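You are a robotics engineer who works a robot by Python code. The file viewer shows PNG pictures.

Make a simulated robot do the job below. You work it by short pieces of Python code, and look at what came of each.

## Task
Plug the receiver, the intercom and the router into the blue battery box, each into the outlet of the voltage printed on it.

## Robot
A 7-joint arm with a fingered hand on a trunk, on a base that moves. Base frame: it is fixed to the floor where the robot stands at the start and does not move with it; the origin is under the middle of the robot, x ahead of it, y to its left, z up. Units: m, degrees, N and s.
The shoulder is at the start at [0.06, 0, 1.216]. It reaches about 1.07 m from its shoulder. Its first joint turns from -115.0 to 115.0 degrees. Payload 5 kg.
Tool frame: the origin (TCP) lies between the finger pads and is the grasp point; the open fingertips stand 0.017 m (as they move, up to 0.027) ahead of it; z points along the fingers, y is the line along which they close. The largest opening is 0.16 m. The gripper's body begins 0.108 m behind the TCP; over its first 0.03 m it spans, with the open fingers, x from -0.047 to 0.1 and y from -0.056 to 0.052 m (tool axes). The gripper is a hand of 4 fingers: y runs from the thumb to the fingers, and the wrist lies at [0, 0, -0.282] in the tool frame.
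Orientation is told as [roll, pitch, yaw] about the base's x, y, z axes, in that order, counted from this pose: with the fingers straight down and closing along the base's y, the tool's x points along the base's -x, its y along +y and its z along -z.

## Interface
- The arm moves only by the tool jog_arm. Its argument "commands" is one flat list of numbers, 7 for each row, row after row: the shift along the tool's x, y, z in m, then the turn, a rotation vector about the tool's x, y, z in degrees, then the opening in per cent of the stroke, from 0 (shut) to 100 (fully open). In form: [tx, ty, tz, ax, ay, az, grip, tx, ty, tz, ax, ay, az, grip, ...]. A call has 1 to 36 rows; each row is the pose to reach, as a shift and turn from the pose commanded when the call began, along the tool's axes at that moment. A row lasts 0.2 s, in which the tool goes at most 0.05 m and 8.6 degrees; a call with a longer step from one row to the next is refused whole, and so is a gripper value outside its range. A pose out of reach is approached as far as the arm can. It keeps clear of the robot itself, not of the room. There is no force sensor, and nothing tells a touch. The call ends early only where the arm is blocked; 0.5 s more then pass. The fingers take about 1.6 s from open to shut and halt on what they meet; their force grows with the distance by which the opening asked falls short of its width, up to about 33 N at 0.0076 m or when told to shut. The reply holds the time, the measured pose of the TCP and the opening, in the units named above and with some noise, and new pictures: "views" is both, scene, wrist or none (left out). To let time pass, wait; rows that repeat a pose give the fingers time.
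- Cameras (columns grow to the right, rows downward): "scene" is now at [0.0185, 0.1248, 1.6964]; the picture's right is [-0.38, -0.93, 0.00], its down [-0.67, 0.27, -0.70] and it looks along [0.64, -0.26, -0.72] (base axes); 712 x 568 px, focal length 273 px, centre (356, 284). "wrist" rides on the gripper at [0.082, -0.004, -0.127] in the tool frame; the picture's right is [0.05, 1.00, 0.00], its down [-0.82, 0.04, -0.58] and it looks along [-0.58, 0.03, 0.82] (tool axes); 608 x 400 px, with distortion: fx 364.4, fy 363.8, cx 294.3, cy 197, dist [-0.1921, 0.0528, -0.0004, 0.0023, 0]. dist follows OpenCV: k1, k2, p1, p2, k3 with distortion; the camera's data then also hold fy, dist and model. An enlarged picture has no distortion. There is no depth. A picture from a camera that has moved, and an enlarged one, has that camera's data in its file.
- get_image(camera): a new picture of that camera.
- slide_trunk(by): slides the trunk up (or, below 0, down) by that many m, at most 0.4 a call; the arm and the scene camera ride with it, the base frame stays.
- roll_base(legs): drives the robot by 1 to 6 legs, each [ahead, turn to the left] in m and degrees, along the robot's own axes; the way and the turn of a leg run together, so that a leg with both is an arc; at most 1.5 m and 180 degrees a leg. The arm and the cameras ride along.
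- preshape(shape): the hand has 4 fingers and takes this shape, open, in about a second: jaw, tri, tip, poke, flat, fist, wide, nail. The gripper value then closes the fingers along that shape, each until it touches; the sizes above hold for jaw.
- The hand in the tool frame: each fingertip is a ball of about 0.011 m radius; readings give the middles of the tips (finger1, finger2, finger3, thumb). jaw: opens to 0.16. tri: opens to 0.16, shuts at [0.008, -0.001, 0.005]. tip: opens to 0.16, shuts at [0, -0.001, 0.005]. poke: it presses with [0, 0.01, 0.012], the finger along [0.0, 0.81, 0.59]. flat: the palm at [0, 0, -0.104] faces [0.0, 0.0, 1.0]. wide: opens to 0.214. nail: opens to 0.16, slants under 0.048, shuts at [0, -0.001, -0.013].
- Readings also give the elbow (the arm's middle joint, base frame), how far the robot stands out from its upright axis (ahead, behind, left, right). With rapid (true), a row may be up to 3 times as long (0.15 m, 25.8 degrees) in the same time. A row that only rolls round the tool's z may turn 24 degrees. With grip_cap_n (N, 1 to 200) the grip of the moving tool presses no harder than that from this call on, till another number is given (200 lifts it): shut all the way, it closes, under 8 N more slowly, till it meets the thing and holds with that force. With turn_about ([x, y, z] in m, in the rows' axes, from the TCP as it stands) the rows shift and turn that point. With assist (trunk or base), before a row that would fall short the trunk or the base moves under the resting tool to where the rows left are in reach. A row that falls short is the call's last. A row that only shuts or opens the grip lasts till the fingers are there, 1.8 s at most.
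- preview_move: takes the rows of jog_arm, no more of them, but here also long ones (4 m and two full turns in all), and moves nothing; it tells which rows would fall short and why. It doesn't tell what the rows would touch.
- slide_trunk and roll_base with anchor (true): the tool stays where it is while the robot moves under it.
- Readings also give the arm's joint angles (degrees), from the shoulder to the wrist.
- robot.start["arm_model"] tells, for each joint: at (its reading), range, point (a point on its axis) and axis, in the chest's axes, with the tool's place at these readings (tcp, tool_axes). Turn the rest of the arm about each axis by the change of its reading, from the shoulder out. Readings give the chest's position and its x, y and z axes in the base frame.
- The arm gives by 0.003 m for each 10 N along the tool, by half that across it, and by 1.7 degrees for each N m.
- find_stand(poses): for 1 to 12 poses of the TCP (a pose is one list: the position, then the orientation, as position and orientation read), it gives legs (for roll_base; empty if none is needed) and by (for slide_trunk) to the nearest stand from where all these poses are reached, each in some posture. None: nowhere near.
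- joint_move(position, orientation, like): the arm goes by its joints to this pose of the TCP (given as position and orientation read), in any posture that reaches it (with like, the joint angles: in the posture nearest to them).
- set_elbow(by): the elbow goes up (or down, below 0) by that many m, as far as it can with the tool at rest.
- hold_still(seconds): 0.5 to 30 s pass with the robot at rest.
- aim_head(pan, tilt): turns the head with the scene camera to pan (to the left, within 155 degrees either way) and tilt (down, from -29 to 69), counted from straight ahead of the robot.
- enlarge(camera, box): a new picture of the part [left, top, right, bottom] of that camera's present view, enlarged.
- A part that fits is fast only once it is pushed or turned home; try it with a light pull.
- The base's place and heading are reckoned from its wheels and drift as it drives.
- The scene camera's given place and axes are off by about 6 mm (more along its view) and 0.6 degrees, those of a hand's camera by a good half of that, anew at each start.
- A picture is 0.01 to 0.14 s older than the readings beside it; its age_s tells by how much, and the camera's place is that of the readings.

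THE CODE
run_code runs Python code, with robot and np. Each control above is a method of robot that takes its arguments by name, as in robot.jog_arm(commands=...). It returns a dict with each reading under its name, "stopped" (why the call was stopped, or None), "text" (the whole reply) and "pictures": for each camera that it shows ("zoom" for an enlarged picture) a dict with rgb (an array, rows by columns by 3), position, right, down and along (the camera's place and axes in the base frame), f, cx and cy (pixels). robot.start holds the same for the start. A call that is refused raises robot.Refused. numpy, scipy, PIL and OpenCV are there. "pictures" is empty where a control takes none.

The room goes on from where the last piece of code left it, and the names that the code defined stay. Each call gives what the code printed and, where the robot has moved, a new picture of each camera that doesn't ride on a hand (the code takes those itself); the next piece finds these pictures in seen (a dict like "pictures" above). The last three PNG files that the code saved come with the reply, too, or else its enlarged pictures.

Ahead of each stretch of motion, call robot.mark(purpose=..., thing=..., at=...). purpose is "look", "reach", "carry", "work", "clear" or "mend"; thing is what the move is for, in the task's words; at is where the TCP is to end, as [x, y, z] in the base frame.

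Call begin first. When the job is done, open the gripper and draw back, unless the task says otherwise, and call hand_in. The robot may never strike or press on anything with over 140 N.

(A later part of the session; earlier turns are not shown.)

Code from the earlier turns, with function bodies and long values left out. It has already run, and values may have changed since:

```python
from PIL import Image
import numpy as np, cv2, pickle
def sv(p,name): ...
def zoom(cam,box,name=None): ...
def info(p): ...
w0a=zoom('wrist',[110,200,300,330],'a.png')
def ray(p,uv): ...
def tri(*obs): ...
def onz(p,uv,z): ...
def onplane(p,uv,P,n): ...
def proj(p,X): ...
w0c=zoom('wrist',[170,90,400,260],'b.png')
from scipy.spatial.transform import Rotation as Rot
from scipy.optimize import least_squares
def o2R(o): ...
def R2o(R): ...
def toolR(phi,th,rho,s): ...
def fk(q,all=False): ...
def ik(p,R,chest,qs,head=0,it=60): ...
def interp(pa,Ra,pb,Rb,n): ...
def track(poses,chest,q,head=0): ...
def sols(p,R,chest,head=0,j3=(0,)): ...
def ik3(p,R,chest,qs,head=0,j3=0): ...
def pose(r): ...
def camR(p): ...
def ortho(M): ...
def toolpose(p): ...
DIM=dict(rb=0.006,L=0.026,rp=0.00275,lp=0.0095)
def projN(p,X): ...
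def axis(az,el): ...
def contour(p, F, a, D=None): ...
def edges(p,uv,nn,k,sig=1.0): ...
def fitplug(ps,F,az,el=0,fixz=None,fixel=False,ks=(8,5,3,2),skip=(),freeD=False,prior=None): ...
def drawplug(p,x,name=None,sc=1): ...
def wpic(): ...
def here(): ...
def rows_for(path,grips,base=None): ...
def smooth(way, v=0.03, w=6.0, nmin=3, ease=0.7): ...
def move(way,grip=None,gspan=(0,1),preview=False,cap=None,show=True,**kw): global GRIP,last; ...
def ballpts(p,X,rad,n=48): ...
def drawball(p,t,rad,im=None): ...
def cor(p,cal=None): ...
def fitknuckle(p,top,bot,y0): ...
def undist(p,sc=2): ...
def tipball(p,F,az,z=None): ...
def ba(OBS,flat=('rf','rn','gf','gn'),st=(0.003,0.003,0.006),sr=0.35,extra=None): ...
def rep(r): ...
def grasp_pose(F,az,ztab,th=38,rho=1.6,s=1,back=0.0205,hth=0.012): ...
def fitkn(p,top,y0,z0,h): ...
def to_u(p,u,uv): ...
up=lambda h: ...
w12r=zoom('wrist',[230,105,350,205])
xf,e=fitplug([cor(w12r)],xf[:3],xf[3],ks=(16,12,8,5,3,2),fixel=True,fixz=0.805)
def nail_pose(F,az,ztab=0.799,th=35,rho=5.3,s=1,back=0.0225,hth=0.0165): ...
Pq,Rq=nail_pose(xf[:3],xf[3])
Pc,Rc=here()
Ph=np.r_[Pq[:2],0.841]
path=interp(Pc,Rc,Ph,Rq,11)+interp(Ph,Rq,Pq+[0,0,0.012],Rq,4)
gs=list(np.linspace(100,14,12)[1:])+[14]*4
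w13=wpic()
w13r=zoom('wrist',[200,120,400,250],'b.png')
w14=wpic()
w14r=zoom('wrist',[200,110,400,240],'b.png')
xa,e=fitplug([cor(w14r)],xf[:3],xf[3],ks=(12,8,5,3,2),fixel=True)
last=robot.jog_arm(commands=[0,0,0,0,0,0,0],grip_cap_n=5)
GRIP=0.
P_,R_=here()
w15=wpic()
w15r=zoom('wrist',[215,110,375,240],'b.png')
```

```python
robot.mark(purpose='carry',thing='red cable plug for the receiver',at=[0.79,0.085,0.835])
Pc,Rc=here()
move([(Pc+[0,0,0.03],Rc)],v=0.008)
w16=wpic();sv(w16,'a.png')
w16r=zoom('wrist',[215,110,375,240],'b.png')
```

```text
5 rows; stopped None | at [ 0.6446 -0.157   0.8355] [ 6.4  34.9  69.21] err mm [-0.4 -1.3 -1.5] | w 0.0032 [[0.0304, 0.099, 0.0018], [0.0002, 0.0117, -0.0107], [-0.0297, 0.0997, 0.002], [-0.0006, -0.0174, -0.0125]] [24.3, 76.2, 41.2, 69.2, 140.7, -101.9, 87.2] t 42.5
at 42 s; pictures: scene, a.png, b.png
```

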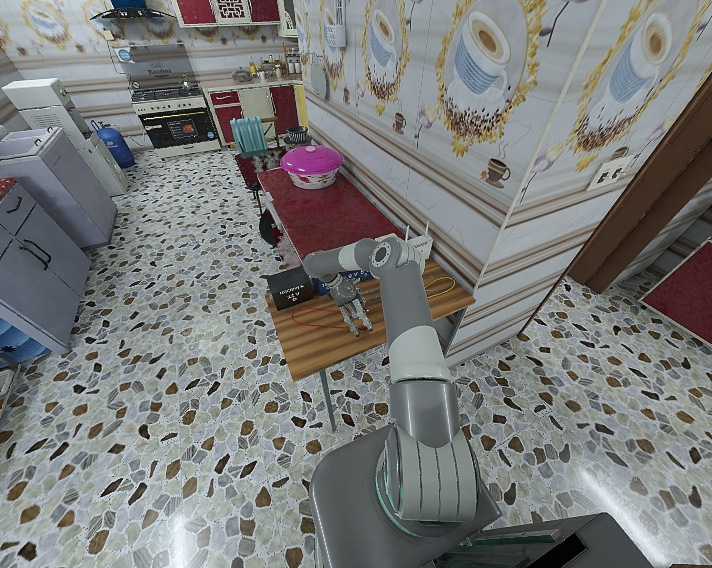

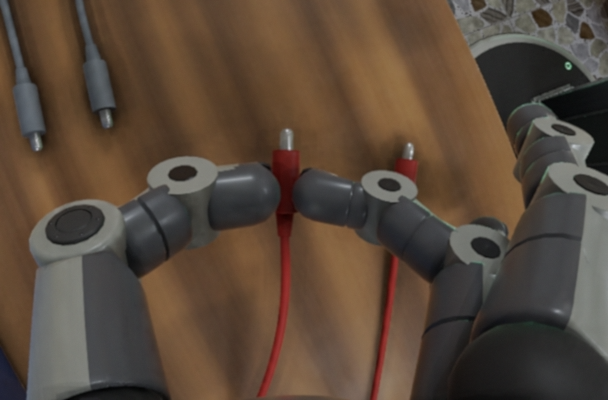

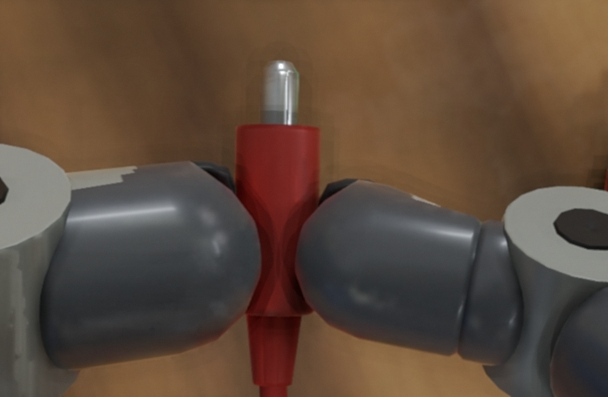

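```python
Pc,Rc=here()
move([(Pc+[0.005,0.01,0.012],Rot.from_euler('z',8,degrees=True).as_matrix()@Rc)],cap=14,nmin=6)
w17=wpic();sv(w17,'a.png')
w17r=zoom('wrist',[215,110,375,240],'b.png')
```

```text
6 rows; stopped None | at [ 0.6504 -0.144   0.8479] [ 6.55 34.96 77.1 ] err mm [0.8 3.  0.3] | w 0.0017 [[0.0299, 0.0948, 0.0035], [0.0002, 0.0117, -0.0107], [-0.0295, 0.0946, 0.0041], [-0.0007, -0.0163, -0.0131]] [24.3, 73.8, 42.3, 74.1, 136.5, -100.0, 83.8] t 44.0
at 44 s; pictures: scene, a.png, b.png
```

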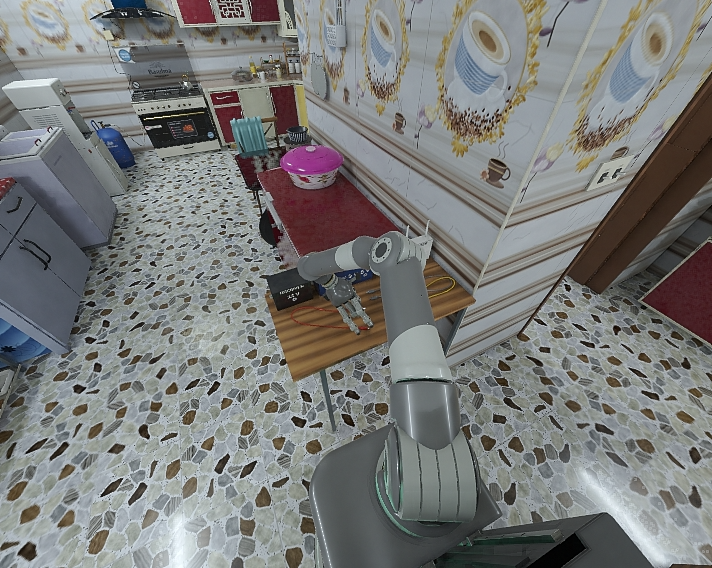

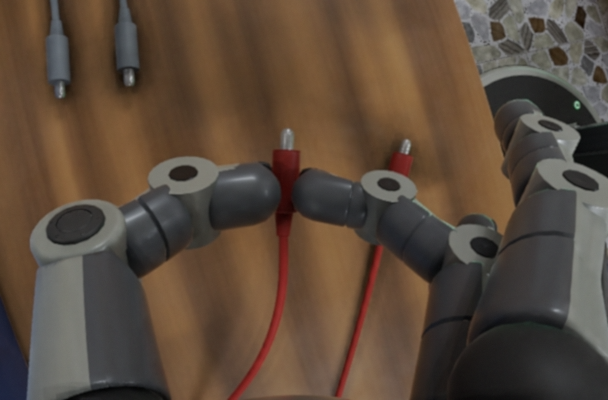

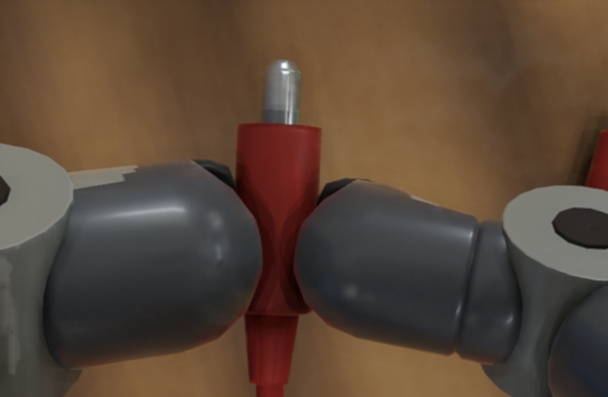

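```python
Pc,Rc=here()
move([(Pc+[0.008,0.02,0.0],Rot.from_euler('z',12,degrees=True).as_matrix()@Rc)],cap=200,nmin=7)
w18=wpic();sv(w18,'a.png')
w18r=zoom('wrist',[215,110,375,240],'b.png')
```

```text
7 rows; stopped None | at [ 0.6585 -0.1246  0.8468] [ 6.69 34.84 89.24] err mm [ 0.1 -0.6 -1.1] | w 0.0 [[0.03, 0.0946, 0.0053], [0.0005, 0.0101, -0.0116], [-0.0295, 0.0946, 0.0041], [-0.0001, -0.0163, -0.0119]] [24.9, 73.1, 45.0, 80.0, 128.1, -97.2, 79.0] t 45.9
at 46 s; pictures: scene, a.png, b.png
```

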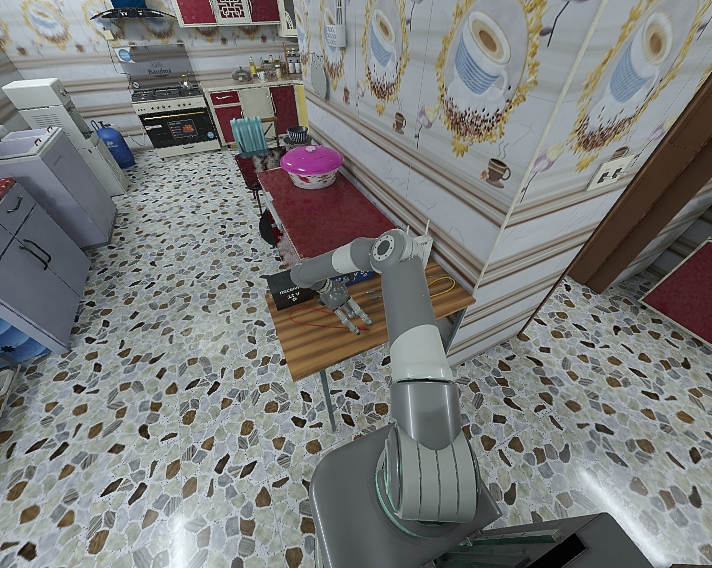

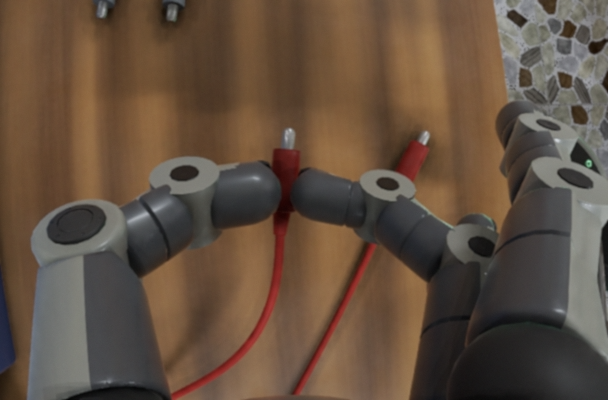

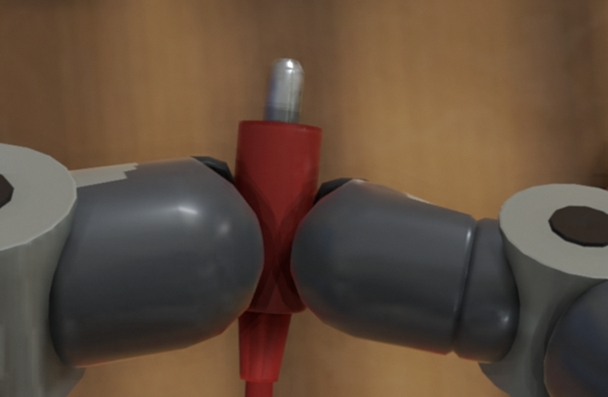

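```python
CAL=dict(t=np.array([0.0005,0.0012,0.0]),r=np.radians([-0.03,-0.16,-0.1]))
way=[((0.665,-0.03,0.885),toolR(-55,38,6,1)),((0.695,0.065,0.875),toolR(-8,44,6,1)),((0.725,0.081,0.858),toolR(3,46,6,1))]
move(way,preview=True,v=0.022,w=5.5)
move(way,cap=14,v=0.022,w=5.5)
w19=wpic();sv(w19,'a.png')
w19r=zoom('wrist',[215,110,375,240],'b.png')
s19=zoom('scene',[262,250,362,350],'c.png')
```

```text
20 rows every row is in reach
fingertips at the last pose, as now bent (base frame): [[0.752, -0.011, 0.886], [0.716, 0.071, 0.867], [0.71, -0.018, 0.844], [0.714, 0.097, 0.865]]
20 rows; stopped None | at [0.7239 0.0817 0.8585] [   9.04   45.88 -170.7 ] err mm [-1.1  0.7  0.5] | w 0.0 [[0.0305, 0.0944, 0.0044], [0.0002, 0.0108, -0.0111], [-0.03, 0.0943, 0.0047], [-0.0001, -0.0167, -0.0129]] [33.6, 73.2, 52.3, 113.0, 50.0, -63.6, 33.6] t 50.3
at 50 s; pictures: scene, a.png, b.png, c.png
```

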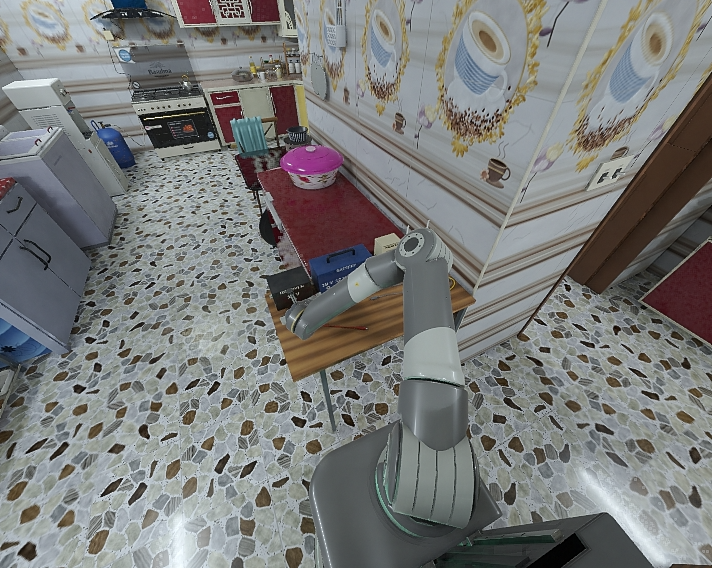

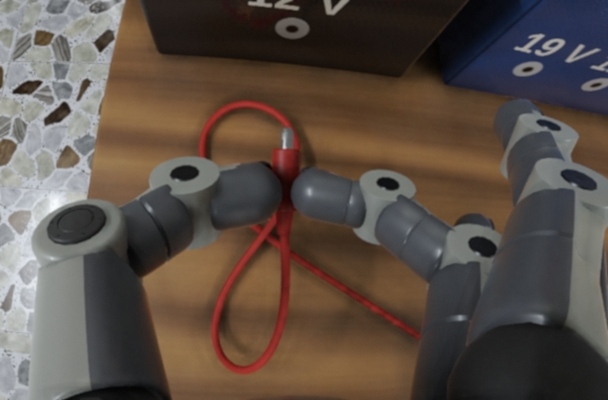

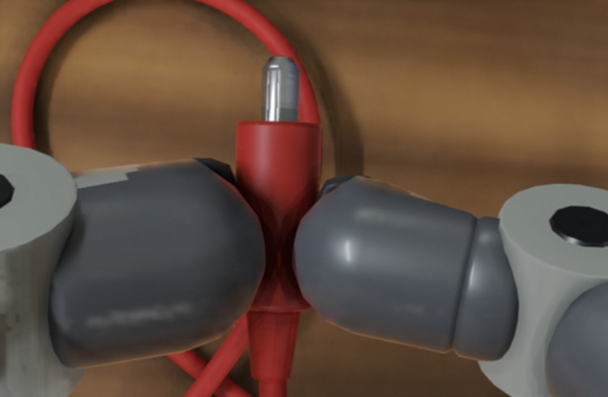

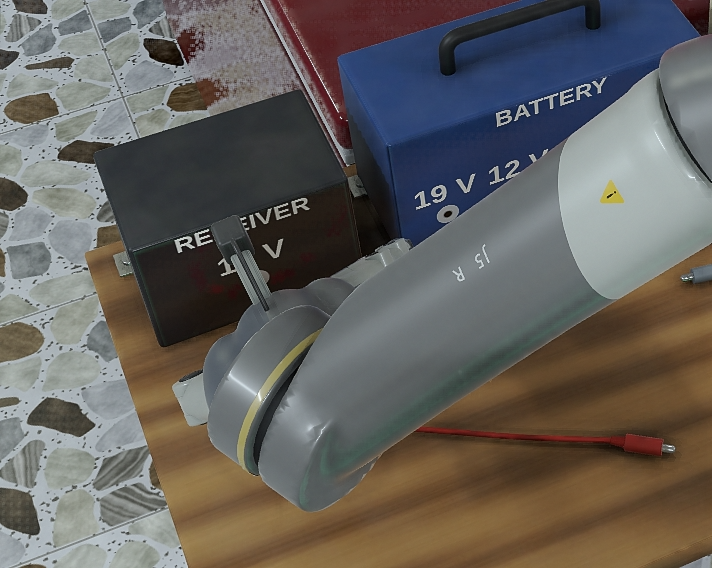

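```python
w19s=zoom('wrist',[245,0,345,66])
w19b=zoom('wrist',[380,0,608,150],'b.png')
w19l=zoom('wrist',[130,0,420,100],'c.png')
NAZ=2.8
def ringpts(S,rad,naz=None,n=48):
    nn=axis(NAZ if naz is None else naz,0);l=np.cross([0,0,1.],nn);a=np.linspace(0,2*np.pi,n,endpoint=False)
    N=np.cos(a)[:,None]*l+np.sin(a)[:,None]*np.array([0,0,1.]);return np.array(S)+rad*N,N
def fitring(ps,S,rad=0.009,freer=False,ks=(10,6,3,2),plane=None):
    x=np.r_[S,rad].astype(float);free=[0,1,2]+([3] if freer else [])
    for k in ks:
        obs=[]
        for p in ps:
            X,N=ringpts(x[:3],x[3]);uv=projN(p,X);t=np.roll(uv,-1,0)-np.roll(uv,1,0);nn=np.c_[t[:,1],-t[:,0]];nn/=np.linalg.norm(nn,axis=1)[:,None]
            e,g=edges(p,uv,nn,k);obs.append((e,nn,np.clip(g/10,0,1)*(g>2)))
        def res(d):
            y=x.copy();y[free]+=d*1e-3
            o=[((projN(p,ringpts(y[:3],y[3])[0])-e)*nn).sum(1)*w for p,(e,nn,w) in zip(ps,obs)]
            if plane is not None:o.append([plane(y)])
            return np.concatenate(o)
        so=least_squares(res,np.zeros(len(free)),loss='cauchy',f_scale=max(0.6,k/5));x[free]+=so.x*1e-3
    return x,float(np.median(np.abs(so.fun)))
def drawring(p,x,name=None,im=None):
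    im=p['rgb'].copy() if im is None else im
    for u in projN(p,ringpts(x[:3],x[3])[0]): cv2.circle(im,tuple(u.round().astype(int).tolist()),1,(0,255,0),-1)
    if name:Image.fromarray(im).save(name)
    return im
S0=tri((cor(w19),(292,28.5)),(cor(w0c),(438,357)));print(S0)
S0=onplane(cor(w19),(292,28.5),[0.811,0.085,0],axis(NAZ,0));print(S0)
xs,e=fitring([cor(w19s)],S0,ks=(20,12,6,3,2));print(xs,e)
im=drawring(cor(w19s),xs)
w19p=zoom('wrist',[236,120,338,240])
P_,R_=here()
F0=P_+R_@np.array([0,-0.003,-0.012])+axis(3,11)*0.021-0.011*np.array([0,0,1.])
F0=onz(cor(w19),(287,150),F0[2])
xp,e=fitplug([cor(w19p)],F0,3,11,ks=(12,8,5,3,2));print(xp,e,'in tool',R_.T@(xp[:3]-P_),R_.T@axis(xp[3],xp[4]))
Image.fromarray(np.vstack([im,drawplug(cor(w19p),xp)])).save('a.png')
```

```text
(array([0.8208, 0.0863, 0.8264]), [0.0001, 0.0001])
[0.8109 0.0873 0.8393]
[0.8096 0.0873 0.841  0.009 ] 0.24374275877995405
[ 0.7369  0.0853  0.8562  5.4906 15.8376  0.006   0.0263  0.0027  0.0095] 0.05468257222604631 in tool [ 0.0077 -0.0032  0.0109] [ 0.8642 -0.0154  0.5029]
at 50 s; pictures: b.png, c.png, a.png
```

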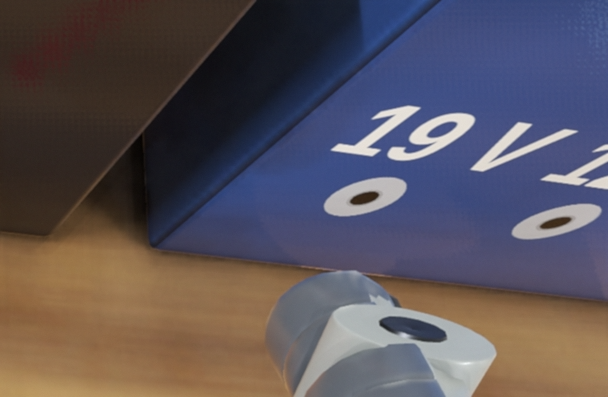

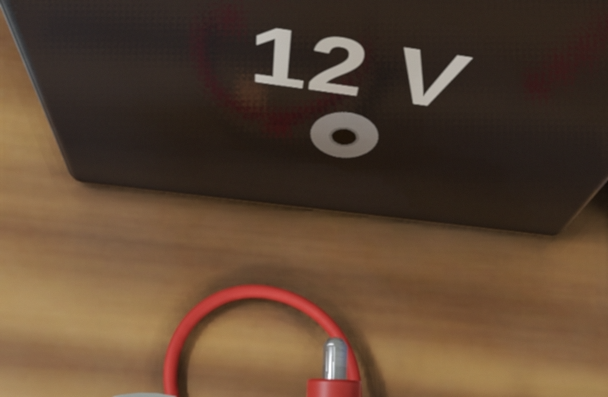

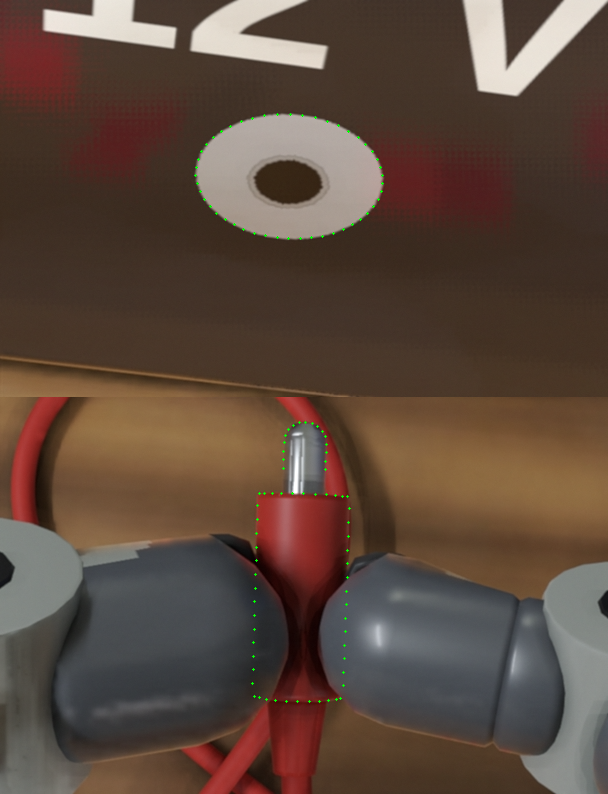

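```python
def edgeline(p,a,b,k=5,n=40):
    a,b=np.array(a,float),np.array(b,float);t=(b-a)/np.linalg.norm(b-a);nn=np.tile([t[1],-t[0]],(n,1))
    uv=a+np.linspace(0.03,0.97,n)[:,None]*(b-a);e,g=edges(p,uv,nn,k);return e[g>2]
def facefrom(p,a,b,z=0.799,k=5):
    X=np.array([onz(p,u,z) for u in edgeline(p,a,b,k)])
    so=least_squares(lambda v:(X[:,0]-v[0]-v[1]*(X[:,1]-X[:,1].mean()))*1e3,[X[:,0].mean(),0],loss='cauchy',f_scale=0.3)
    return np.array([so.x[0],X[:,1].mean(),z]),-np.degrees(np.arctan(so.x[1]))
Pr,azr=facefrom(cor(w19l),(82,182),(552,234));print('rec face',Pr,azr)
Pb,azb=facefrom(cor(w19b),(158,249),(600,299));print('bat face',Pb,azb)
print('rec corners',onz(cor(w19l),(78,182),0.799),onz(cor(w19l),(556,234),0.799),'bat corner',onz(cor(w19b),(151,248),0.799))
n=axis(NAZ,0)
xs,e=fitring([cor(w19s)],xs[:3],freer=True,ks=(3,2),plane=lambda y:((y[:3]-Pr)@n)*1e5);print('rec socket',xs,e)
for uv in ((365,197),(556,222)):
    S=onplane(cor(w19b),uv,Pb,n);x,e=fitring([cor(w19b)],S,freer=True,ks=(6,3,2),plane=lambda y:((y[:3]-Pb)@n)*1e5);print('bat socket',x,e)
Pr0,az0=facefrom(cor(w0c),(338,326),(528,327),k=3);print(Pr0,az0,onplane(cor(w0c),(437.5,357),Pr0,n))
Pb0,az0=facefrom(cor(w0a),(138,85),(535,86),k=3);print(Pb0,az0,[onplane(cor(w0a),uv,Pb0,n) for uv in ((178,123.5),(276,123.5),(373,124),(470,124))])
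```

```text
rec face [0.8134 0.0897 0.799 ] 2.9416947363265775
bat face [ 0.8232 -0.106   0.799 ] 2.8727697362398765
rec corners [0.8093 0.165  0.799 ] [0.8181 0.0092 0.799 ] bat corner [ 0.8192 -0.0249  0.799 ]
rec socket [0.8136 0.0869 0.8357 0.0093] 0.2436146087912274
bat socket [ 0.8212 -0.0652  0.8356  0.0093] 0.021552282294516154
bat socket [ 0.8242 -0.1258  0.8357  0.0092] 0.017092470559960174
[0.8125 0.084  0.799 ] 3.0156011054187983 [0.8125 0.0838 0.8358]
[ 0.8247 -0.1559  0.799 ] 2.9622455129887975 [array([ 0.8291, -0.246 ,  0.8369]), array([ 0.8262, -0.1858,  0.8365]), array([ 0.8232, -0.1261,  0.8365]), array([ 0.8203, -0.0665,  0.8361])]
at 50 s; pictures: none, as the robot has not moved
```

```python
REL=dict(r0=0.0037,r1=0.0026,L=0.0098)
def contour(p,F,a,D=None):
    D=D or DIM;C=np.array(p['position']);v=C-F;vp=v-(v@a)*a;d=np.linalg.norm(vp);e1=vp/d;e2=np.cross(a,e1)
    X=[];N=[];Lb=[]
    for sg in (1,-1):
        c=D['rb']/d;n=c*e1+sg*np.sqrt(1-c*c)*e2
        for t in np.linspace(0.0015,0.006,8): X.append(F-t*a+D['rb']*n);N.append(n);Lb.append('sidef')
        for t in np.linspace(0.008,D['L']-0.0015,10): X.append(F-t*a+D['rb']*n);N.append(n);Lb.append('side')
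        for t in np.linspace(0.25,0.9,7):
            rr=REL['r0']+(REL['r1']-REL['r0'])*t;X.append(F-(D['L']+t*REL['L'])*a+rr*n);N.append(n);Lb.append('relief')
        c=D['rp']/d;n=c*e1+sg*np.sqrt(1-c*c)*e2
        for t in np.linspace(0.0035,D['lp']-D['rp'],3): X.append(F+t*a+D['rp']*n);N.append(n);Lb.append('pin')
    for ang in np.radians(np.linspace(-60,60,13)):
        X.append(F+D['rb']*(np.cos(ang)*e1+np.sin(ang)*e2));N.append(a);Lb.append('front')
    for ang in np.radians(np.linspace(-45,45,9)):
        X.append(F-D['L']*a+D['rb']*(np.cos(ang)*e1+np.sin(ang)*e2));N.append(-a);Lb.append('rear')
    S=F+(D['lp']-D['rp'])*a;w=(C-S)/np.linalg.norm(C-S);ap=a-(a@w)*w;ap/=np.linalg.norm(ap);b=np.cross(w,ap)
    for ang in np.radians(np.linspace(-60,60,7)):
        n=np.cos(ang)*ap+np.sin(ang)*b;X.append(S+D['rp']*n);N.append(n);Lb.append('tip')
    return np.array(X),np.array(N),np.array(Lb)
def resid(p,x,k=3):
    X,N,Lb=contour(p,x[:3],axis(x[3],x[4]),dict(zip(DIM,x[5:])));uv=projN(p,X);nn=projN(p,X+1e-4*N)-uv;nn/=np.linalg.norm(nn,axis=1)[:,None]
    e,g=edges(p,uv,nn,k);r=((e-uv)*nn).sum(1)*np.linalg.norm(x[:3]-p['position'])/p['f']*1e3
    for l in dict.fromkeys(Lb): print('   ',l,np.round(r[(Lb==l)&(g>3)],2))
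for nm,p in dict(w13r=w13r,w14r=w14r,w15r=w15r).items():
    sk=('side',) if nm=='w15r' else ()
    x0,e=fitplug([cor(p)],np.array([0.6409,-0.1675,0.805]),-113,0,ks=(16,10,6,3,2),fixz=0.805,fixel=True,skip=sk+('relief','pin'));print(nm,x0[:5],e)
    if nm!='w15r':resid(cor(p),x0,4)
    x1,e=fitplug([cor(p)],x0[:3],x0[3],0,ks=(3,2),skip=sk+('relief','pin'));print('  free',x1[:5],e)
```

```text
w13r [   0.6417   -0.1667    0.805  -111.3921    0.    ] 0.008256197589183032
    sidef [ 0.    0.    0.    0.    0.    0.   -0.04  0.04  0.    0.    0.    0.
  0.04 -0.04 -0.04  0.  ]
    side [ 0.    0.    0.    0.04  0.    0.    0.    0.    0.04  0.    0.    0.
  0.04  0.    0.    0.    0.    0.    0.   -0.04]
    relief [0.19 0.23 0.19 0.15 0.15 0.15 0.15 0.19 0.19 0.15 0.11 0.11 0.15 0.11]
    pin [-0.08 -0.04 -0.08 -0.49]
    front [ 0.04  0.04  0.08  0.04  0.   -0.04  0.   -0.08 -0.04  0.    0.04  0.
  0.04]
    rear [-0.45 -0.45 -0.49 -0.57 -0.53 -0.53 -0.53 -0.49 -0.49]
    tip [-0.04  0.04 -0.04 -0.19 -0.08  0.04 -0.15]
  free [   0.6416   -0.1667    0.8048 -111.3976   -0.143 ] 0.018780043656003262
w14r [   0.6412   -0.1664    0.805  -111.3608    0.    ] 0.09410695786382059
    sidef [ 0.   -0.04  0.04  0.    0.    0.    0.07  0.07  0.04  0.04  0.04  0.04
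  0.04  0.04  0.07  0.04]
    side [ 0.07  0.04  0.04  0.    0.04  0.04  0.07  0.07  0.04  0.04  0.04  0.07
  0.07  0.04  0.04  0.04  0.04  0.04  0.04 -0.04]
    relief [0.21 0.21 0.25 0.21 0.18 0.14 0.18 0.21 0.18 0.18 0.18 0.14 0.14 0.14]
    pin [-0.11 -0.18 -0.07]
    front [ 0.04  0.    0.    0.    0.   -0.04  0.   -0.04 -0.04  0.    0.07  0.
  0.  ]
    rear [-0.39 -0.32 -0.43 -0.43 -0.43 -0.43 -0.39 -0.39 -0.43]
    tip [ 0.    0.04 -0.07 -0.18 -0.07 -0.32]
  free [   0.6413   -0.1663    0.8054 -111.4434   -1.0542] 0.06718161086422704
w15r [   0.6431   -0.1675    0.805  -113.4266    0.    ] 0.0
  free [   0.6428   -0.1677    0.8034 -113.2689    0.8607] 0.007450155933897558
at 50 s; pictures: none, as the robot has not moved
```

```python
DIM.update(L=0.0259,lp=0.00945);REL.update(r0=0.00393,r1=0.00273)
for nm,p in dict(w13r=w13r,w14r=w14r,w15r=w15r).items():
    x1,e=fitplug([cor(p)],np.array([0.6415,-0.1666,0.805]) if nm!='w15r' else np.array([0.643,-0.1675,0.805]),-112,0,ks=(8,5,3,2),skip=('side','pin'));print(nm,x1[:5],e)
INH=dict(F=np.array([0.0077,-0.0032,0.0109]),a=np.array([0.8642,-0.0154,0.5029]))
def azel(a): return np.degrees(np.arctan2(a[1],a[0])),np.degrees(np.arcsin(a[2]/np.linalg.norm(a)))
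def inhand(name=None,ks=(14,10,6,3,2),init=None,skip=('side','pin')):
    w=wpic();P_,R_=toolpose(w);F=P_+R_@INH['F'];a=R_@INH['a']
    if init is not None:F,a=init
    c1=proj(w,F-0.002*a);c2=proj(w,F-0.028*a)
    ps=[cor(zoom('wrist',[c[0]-50,c[1]-33,c[0]+50,c[1]+33])) for c in (c1,c2)]
    x,e=fitplug(ps,F,*azel(a),ks=ks,skip=skip);a=axis(x[3],x[4])
    INH['F']=R_.T@(x[:3]-P_);INH['a']=R_.T@a
    print('plug F',x[:3],'az,el',x[3:5].round(2),'tip',x[:3]+DIM['lp']*a,'| tool',(INH['F']*1e3).round(2),INH['a'],'th_eff',round(np.degrees(np.arctan2(INH['a'][2],abs(INH['a'][0]))),1),'res',round(e,2))
    if name:Image.fromarray(np.vstack([drawplug(p,x) for p in ps])).save(name)
    return x,ps
xp,ps=inhand('a.png')
for p in ps:resid(p,xp)
```

```text
w13r [   0.6416   -0.1667    0.8045 -111.3988   -0.3527] 0.05382157096425927
w14r [   0.6412   -0.1663    0.805  -111.4639   -0.8254] 0.03616839651515782
w15r [   0.6431   -0.1675    0.8053 -113.3075   -0.0978] 0.029329119093384322
plug F [0.736  0.0854 0.8584] az,el [ 5.07 14.74] tip [0.7451 0.0862 0.8608] | tool [ 8.75 -3.11  8.72] [ 0.8541 -0.0105  0.52  ] th_eff 31.3 res 0.0
    sidef [ 0.07  0.11  0.13  0.14  0.16  0.18  0.14  0.14  0.    0.02  0.    0.02
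  0.    0.    0.   -0.02]
    side [-0.02 -0.09  0.02]
    relief []
    pin [-0.11 -0.11 -0.13 -0.05 -0.04 -0.04]
    front [ 0.   -0.04  0.02  0.   -0.02 -0.04 -0.02 -0.02  0.    0.    0.   -0.04
  0.  ]
    rear []
    tip [-0.11 -0.05  0.    0.    0.02  0.11  0.  ]
    sidef []
    side []
    relief [0.02 0.   0.02 0.02 0.04 0.04 0.04 0.05 0.07 0.09 0.   0.05 0.05 0.07]
    pin []
    front []
    rear [ 0.16  0.02 -0.02  0.02 -0.02  0.   -0.04 -0.04 -0.05]
    tip []
at 50 s; pictures: a.png
```

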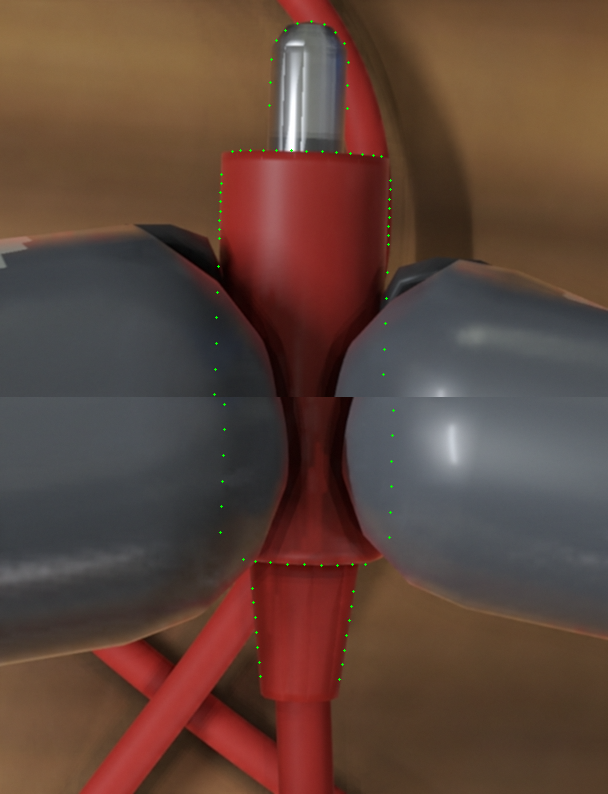

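```python
NAZ=2.9
def ins_R(rho,yaw=0.,pitch=0.,a=None):
    a=INH['a'] if a is None else a;a=a/np.linalg.norm(a)
    y=np.array([0,1.,0]);y=y-(y@a)*a;y/=np.linalg.norm(y);s=np.sign(a[0])
    n=axis(NAZ+yaw,pitch);l=np.cross([0,0,1.],n);l/=np.linalg.norm(l);u=np.cross(n,l)
    Y=-s*l*np.cos(np.radians(rho))+u*np.sin(np.radians(rho))
    return np.c_[n,Y,np.cross(n,Y)]@np.c_[a,y,np.cross(a,y)].T
def ins_P(S,R,gap):
    # tip 'gap' in front of the face, on the socket's axis
    return np.array(S)-gap*axis(NAZ,0)-R@(INH['F']+DIM['lp']*INH['a'])
def rel(X,S): n=axis(NAZ,0);return np.array([(X-S)@n,(X-S)@np.cross([0,0,1.],n),(X-S)[2]])
Sr=np.array([0.8136,0.0869,0.8357])
for rho in (2,4,6):
    Ri=ins_R(rho);Pi=ins_P(Sr,Ri,-0.0095)
    print(rho,R2o(Ri).round(1),[ (rel(Pi+Ri@np.array(t),Sr)*1e3).round(0).tolist() for t in ([0.0305,0.0944,0.0044],[0.0305,0.093,-0.02],[-0.03,0.0943,0.0047],[0.1,0,-0.108])])
Ri=ins_R(5)
move([(ins_P(Sr,Ri,0.026),Ri)],v=0.012,w=3)
w20=wpic();sv(w20,'a.png')
xp,ps=inhand('b.png')
w20b=zoom('wrist',[400,0,608,200],'c.png')
```

```text
2 [   2.3   31.3 -176.5] [[15.0, -97.0, 18.0], [3.0, -95.0, 39.0], [-36.0, -98.0, -13.0], [17.0, 2.0, 147.0]]
4 [   4.7   31.3 -175.3] [[15.0, -96.0, 22.0], [3.0, -93.0, 42.0], [-36.0, -98.0, -10.0], [17.0, 7.0, 147.0]]
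6 [   7.    31.2 -174.1] [[15.0, -96.0, 25.0], [3.0, -92.0, 46.0], [-36.0, -98.0, -6.0], [17.0, 12.0, 147.0]]
6 rows; stopped None | at [0.7658 0.0816 0.839 ] [   5.54   30.95 -174.66] err mm [-0.5 -0.1  0.2] | w 0.0 [[0.0305, 0.0944, 0.0044], [0.0002, 0.0108, -0.0111], [-0.03, 0.0943, 0.0047], [-0.0001, -0.0167, -0.0129]] [26.7, 71.3, 50.5, 95.6, 80.2, -49.2, 4.1] t 51.9
plug F [0.7775 0.085  0.8355] az,el [ 3.23 -0.91] tip [0.787  0.0856 0.8353] | tool [ 8.5  -3.16  8.95] [ 0.8487 -0.0142  0.5286] th_eff 31.9 res 0.0
at 52 s; pictures: scene, a.png, b.png, c.png
```

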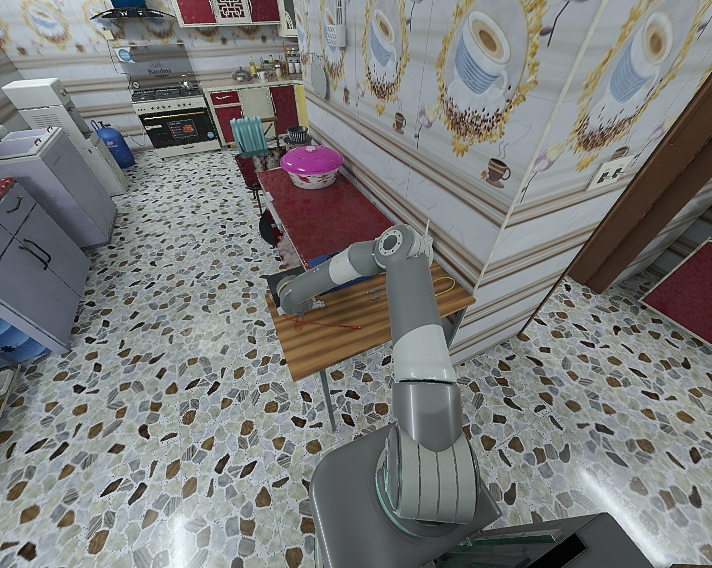

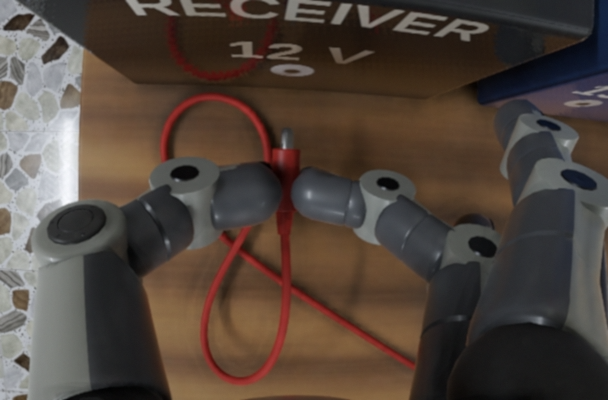

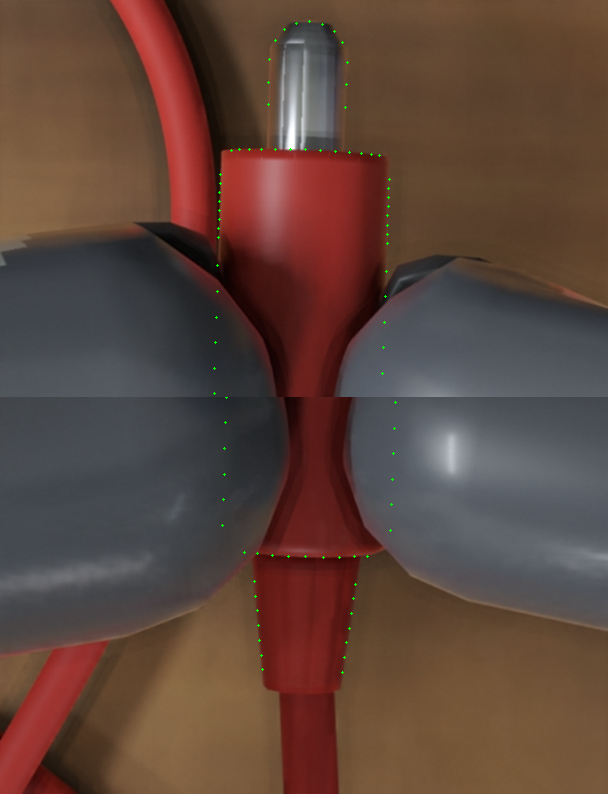

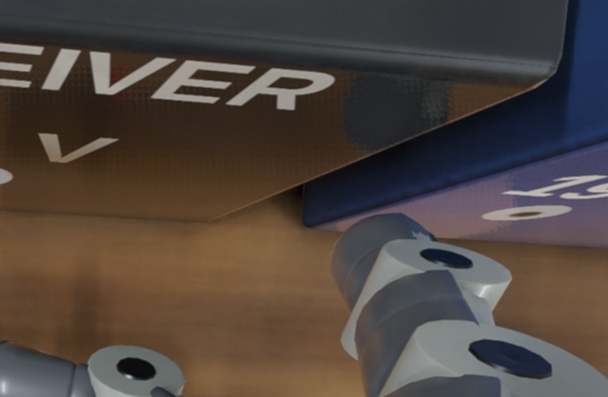

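```python
def socket(S,name=None,ks=(14,8,4,2,2)):
    w=wpic();c=proj(w,S);c=np.clip(c,[50,33],[558,367]);p=cor(zoom('wrist',[c[0]-50,c[1]-33,c[0]+50,c[1]+33]))
    x,e=fitring([p],S,rad=0.00925,ks=ks);print('socket',x[:3],'res',round(e,2))
    if name:drawring(p,x,name)
    return x[:3],p
S2,p2=socket(Sr,'a.png')
x,e=fitring([cor(w19s),p2],S2,rad=0.00925,freer=True,ks=(8,4,2));print('two views',x,e)
x,e=fitring([cor(w19s)],Sr,rad=0.00925,ks=(3,2));print('first view',x,e)
P_,R_=here();T=P_+R_@np.array(last['fingertips'][0]);print('outer tip',rel(T,S2))
pb=cor(w20b)
print('outer edges',[rel(onz(pb,uv,T[2]),S2).round(4) for uv in ((332,258),(436,240))])
print('rec top corner',rel(onplane(pb,(556,74),S2,axis(NAZ,0)),S2),'rec bottom',rel(onz(pb,(212,220),0.799),S2),'bat',rel(onz(pb,(306,227),0.799),S2))
```

```text
socket [0.8212 0.0865 0.8099] res 0.0
two views [0.8213 0.0875 0.8092 0.0096] 0.0
first view [0.8131 0.087  0.8364 0.0092] 0.12235743165995044
outer tip [-0.0279 -0.0953  0.0489]
outer edges [array([-0.029 , -0.0805,  0.0489]), array([-0.0235, -0.106 ,  0.0489])]
rec top corner [-0.     -0.0982  0.0795] rec bottom [-0.0086 -0.081  -0.0109] bat [-0.0089 -0.1135 -0.0109]
at 52 s; pictures: a.png
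```

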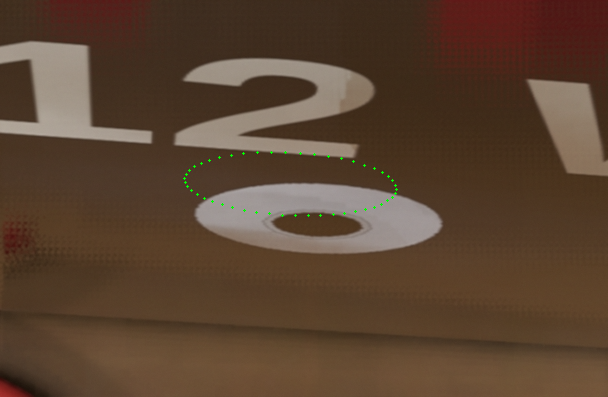

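```python
def ringsearch(p,S,rng_px=70):
    lab=cv2.cvtColor(p['rgb'],cv2.COLOR_RGB2LAB).astype(float);lab=cv2.GaussianBlur(lab,(0,0),1.5)
    ui=projN(p,ringpts(S,0.0080)[0]);uo=projN(p,ringpts(S,0.0105)[0]);best=(-1,0,0);H,W=lab.shape[:2]
    g=lambda u:lab[np.clip(u[:,1],0,H-1).astype(int),np.clip(u[:,0],0,W-1).astype(int)]
    for dx in range(-rng_px,rng_px+1,2):
        for dy in range(-rng_px,rng_px+1,2):
            d=np.array([dx,dy]);sc=np.linalg.norm((g(ui+d)-g(uo+d)).mean(0))
            if sc>best[0]:best=(sc,dx,dy)
    o,dr=ray(p,projN(p,S)[0]+best[1:]);return o+dr*np.linalg.norm(S-o)
def socket(S,name=None,ks=(6,4,2,2)):
    w=wpic();c=proj(w,S);c=np.clip(c,[50,33],[558,367]);p=cor(zoom('wrist',[c[0]-50,c[1]-33,c[0]+50,c[1]+33]))
    x,e=fitring([p],ringsearch(p,np.array(S)),rad=0.00925,ks=ks);print('socket',x[:3],'res',round(e,2))
    if name:drawring(p,x,name)
    return x[:3],p
S2,p2=socket(Sr,'a.png')
P_,R_=here();T=P_+R_@np.array(last['fingertips'][0]);print('outer tip',rel(T,S2))
print('outer edges',[rel(onz(pb,uv,T[2]),S2).round(4) for uv in ((332,258),(436,240))])
print('rec top corner',rel(onplane(pb,(556,74),S2,axis(NAZ,0)),S2),'rec bottom',rel(onz(pb,(212,220),0.799),S2),'bat',rel(onz(pb,(306,227),0.799),S2))
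print('tip rel',rel(xp[:3]+DIM['lp']*axis(xp[3],xp[4]),S2))
Pr2,azr=facefrom(p2,(5,312),(600,348));print(Pr2,azr,rel(Pr2,S2))
```

```text
socket [0.8113 0.0858 0.8359] res 0.04
outer tip [-0.0179 -0.0951  0.0229]
outer edges [array([-0.019 , -0.0803,  0.0229]), array([-0.0135, -0.1057,  0.0229])]
rec top corner [ 0.     -0.0766  0.0726] rec bottom [ 0.0014 -0.0807 -0.0369] bat [ 0.0011 -0.1133 -0.0369]
tip rel [-0.0243  0.001  -0.0005]
[0.8115 0.0834 0.799 ] 3.0381157550777984 [ 0.0001 -0.0024 -0.0369]
at 52 s; pictures: a.png
```

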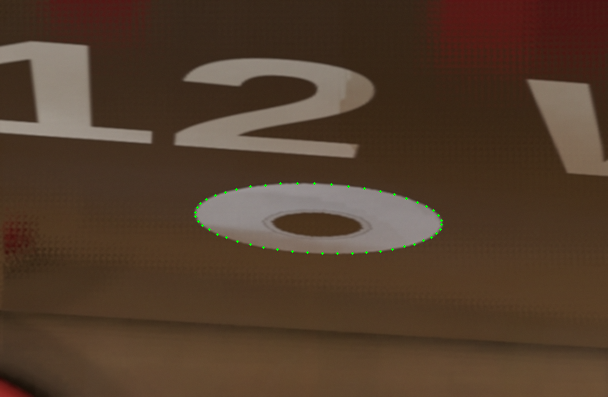

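```python
Sr=S2
Ri=ins_R(4.5)
move([(ins_P(Sr,Ri,0.003),Ri)],v=0.006,w=2)
def check(S,name='a.png'):
    S2,p2=socket(S);xp,ps=inhand(skip=('side','pin'))
    t=rel(xp[:3]+DIM['lp']*axis(xp[3],xp[4]),S2);print('tip rel mm (depth,left,up)',(t*1e3).round(2),'yaw',round(xp[3]-NAZ,2),'pitch',round(xp[4],2))
    Image.fromarray(np.vstack([drawring(p2,np.r_[S2,0.00925])]+[drawplug(p,xp) for p in ps])).save(name)
    return S2,xp,t
S2,xp,t=check(Sr,'b.png')
w21=wpic();sv(w21,'a.png')
```

```text
4 rows; stopped None | at [0.7879 0.0819 0.8396] [   5.51   32.19 -175.04] err mm [0.9 0.1 0.4] | w 0.0 [[0.0305, 0.0944, 0.0044], [0.0002, 0.0108, -0.0111], [-0.03, 0.0943, 0.0047], [-0.0001, -0.0167, -0.0129]] [25.3, 72.4, 50.0, 91.6, 80.7, -48.3, 2.2] t 53.1
socket [0.8117 0.0866 0.8344] res 0.24
plug F [0.7998 0.0852 0.8366] az,el [2.88 1.08] tip [0.8093 0.0857 0.8368] | tool [ 8.66 -3.12  8.81] [ 0.8556 -0.0134  0.5175] th_eff 31.2 res 0.0
tip rel mm (depth,left,up) [-2.45 -0.78  2.37] yaw -0.02 pitch 1.08
at 53 s; pictures: scene, b.png, a.png
```

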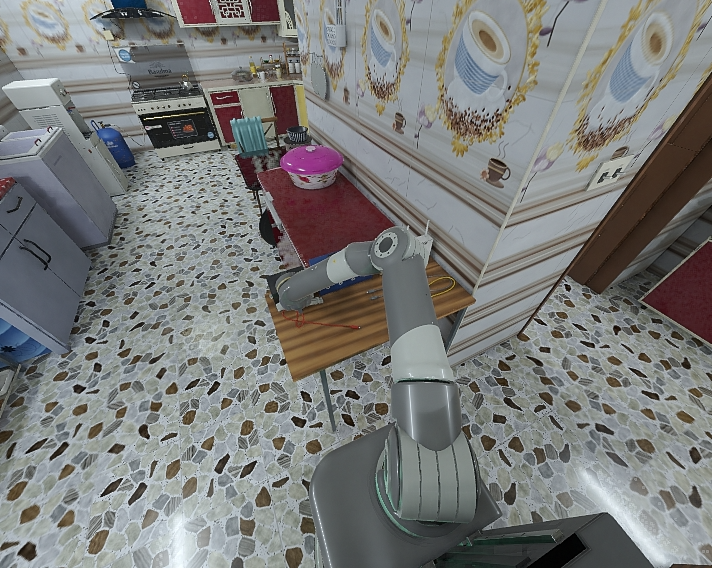

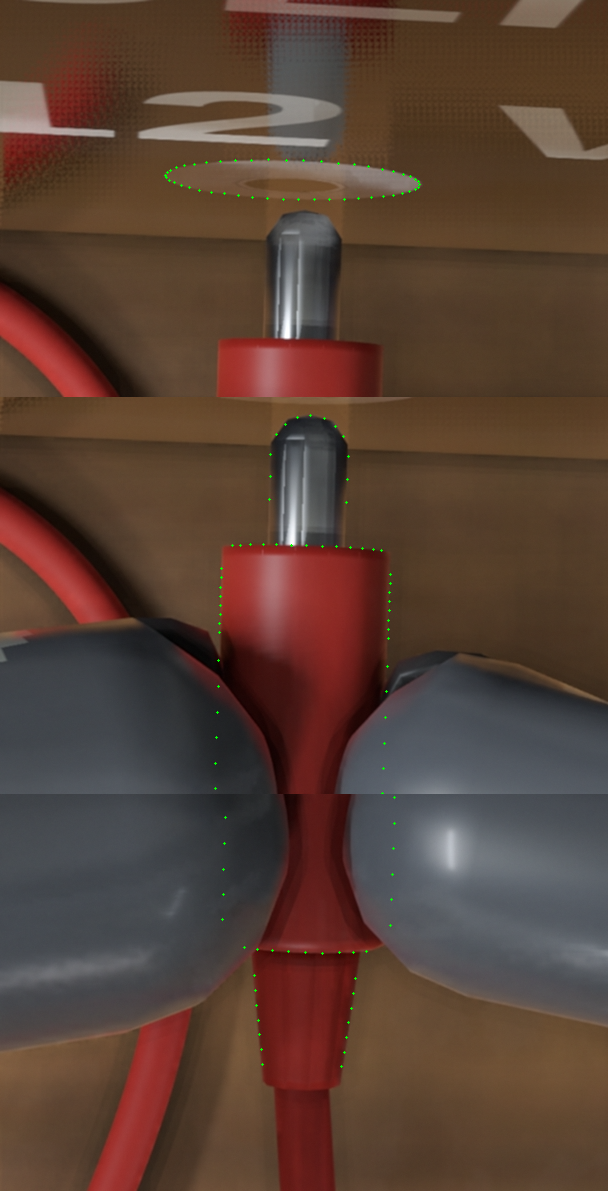

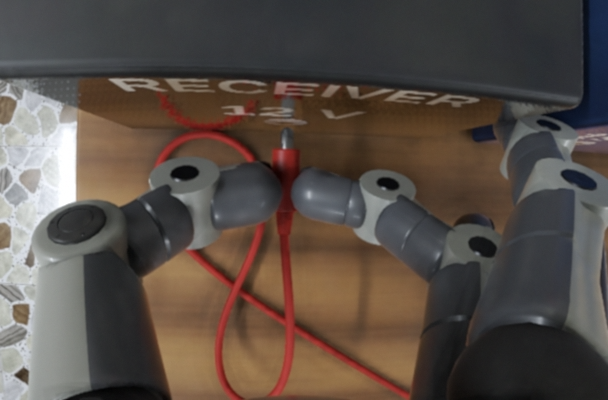

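```python
robot.mark(purpose='work',thing='red plug into the receiver',at=[0.80,0.083,0.838])
def push(dl,du,depths,dR=None,cap=None,grip=None):
    global last,GRIP
    Pc,Rc=here();n=axis(NAZ,0);l=np.cross([0,0,1.],n)
    path=[(Pc+dl*l+np.array([0,0,du])+d*n,Rc) for d in depths]
    if grip is not None:GRIP=grip
    a=dict(commands=rows_for(path,[GRIP]*len(path),(Pc,Rc)))
    if cap:a['grip_cap_n']=cap
    last=robot.jog_arm(**a);P_,R_=here()
    print('stopped',last['stopped'],'moved',(rel(P_,Pc)*1e3).round(2),'asked',(rel(path[-1][0],Pc)*1e3).round(2),'rot',np.degrees(Rot.from_matrix(R_@Rc.T).as_rotvec()).round(2),last['grip_width'],last['fingertips'])
push(0.0008,-0.0012,[0,0.001,0.003,0.005,0.007,0.009,0.011,0.013])
w22=wpic();sv(w22,'a.png')
w22r=zoom('wrist',[236,105,338,172]);w22s=zoom('wrist',[236,175,338,242])
Image.fromarray(np.vstack([w22r['rgb'],w22s['rgb']])).save('b.png')
```

```text
stopped None moved [ 6.6   1.25 -2.33] asked [13.   0.8 -1.2] rot [ 0.11 -0.01 -0.68] 0.0 [[0.0306, 0.0969, 0.0029], [0.0002, 0.0108, -0.0111], [-0.03, 0.0943, 0.0047], [-0.0001, -0.0167, -0.0129]]
at 55 s; pictures: scene, a.png, b.png
```

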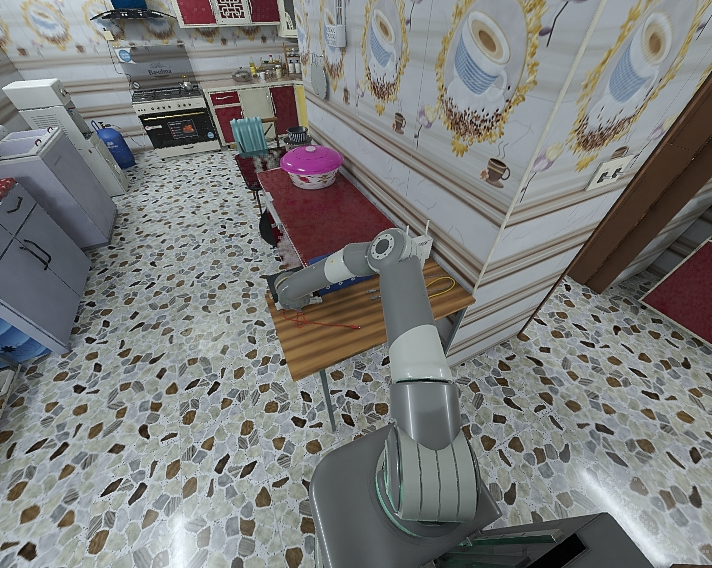

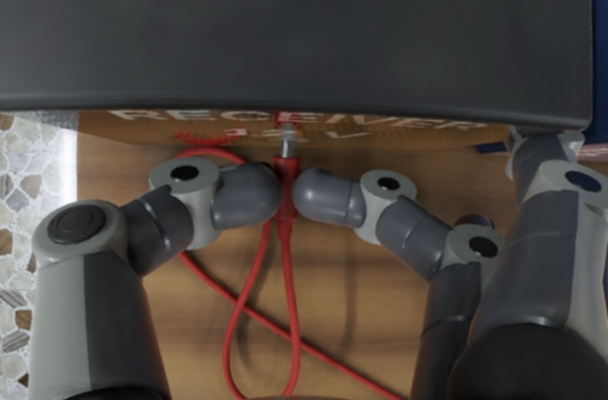

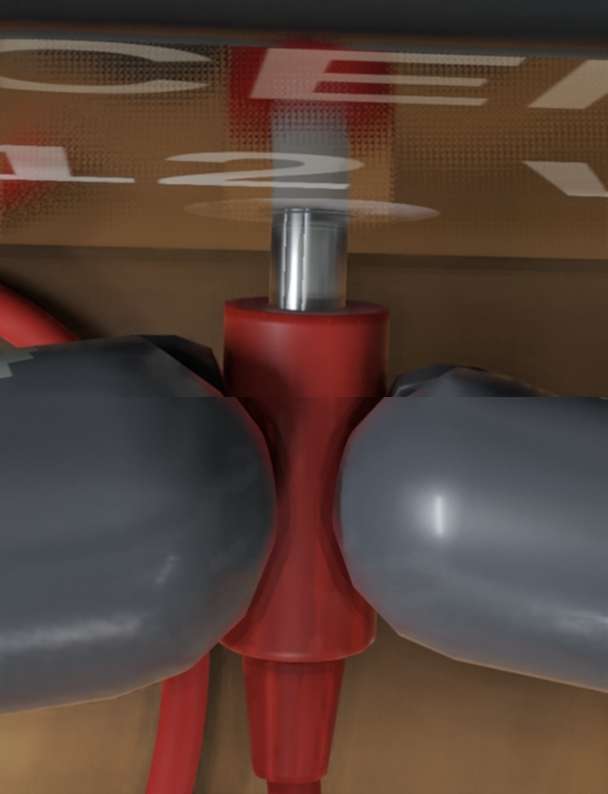

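```python
P_,R_=here()
F0=P_+R_@INH['F'];F0=onz(cor(w22r),(307,308),F0[2])
old=dict(INH)
for el0 in (6,12):
    xp,e=fitplug([cor(w22r),cor(w22s)],F0,2,el0,ks=(16,12,8,5,3,2),skip=('side','pin','tip','front'));print(xp[:5],e)
a=axis(xp[3],xp[4]);print('F rel',rel(xp[:3],Sr)*1e3,'tip rel',rel(xp[:3]+a*DIM['lp'],Sr)*1e3,'tool',R_.T@(xp[:3]-P_)*1e3,R_.T@a)
Image.fromarray(np.vstack([drawplug(cor(w22r),xp),drawplug(cor(w22s),xp)])).save('a.png')
zoom('wrist',[470,90,608,230],'b.png')
zoom('scene',[275,262,345,322],'c.png');
```

```text
[0.8035 0.0863 0.8352 2.3464 6.1701] 0.0
[0.8035 0.0863 0.8351 2.5631 8.6401] 0.0
F rel [-7.7595  0.8887 -0.8053] tip rel [1.5831 0.8338 0.6144] tool [ 6.5861 -2.73    6.5865] [ 0.9162 -0.0092  0.4005]
at 55 s; pictures: a.png, b.png, c.png
```

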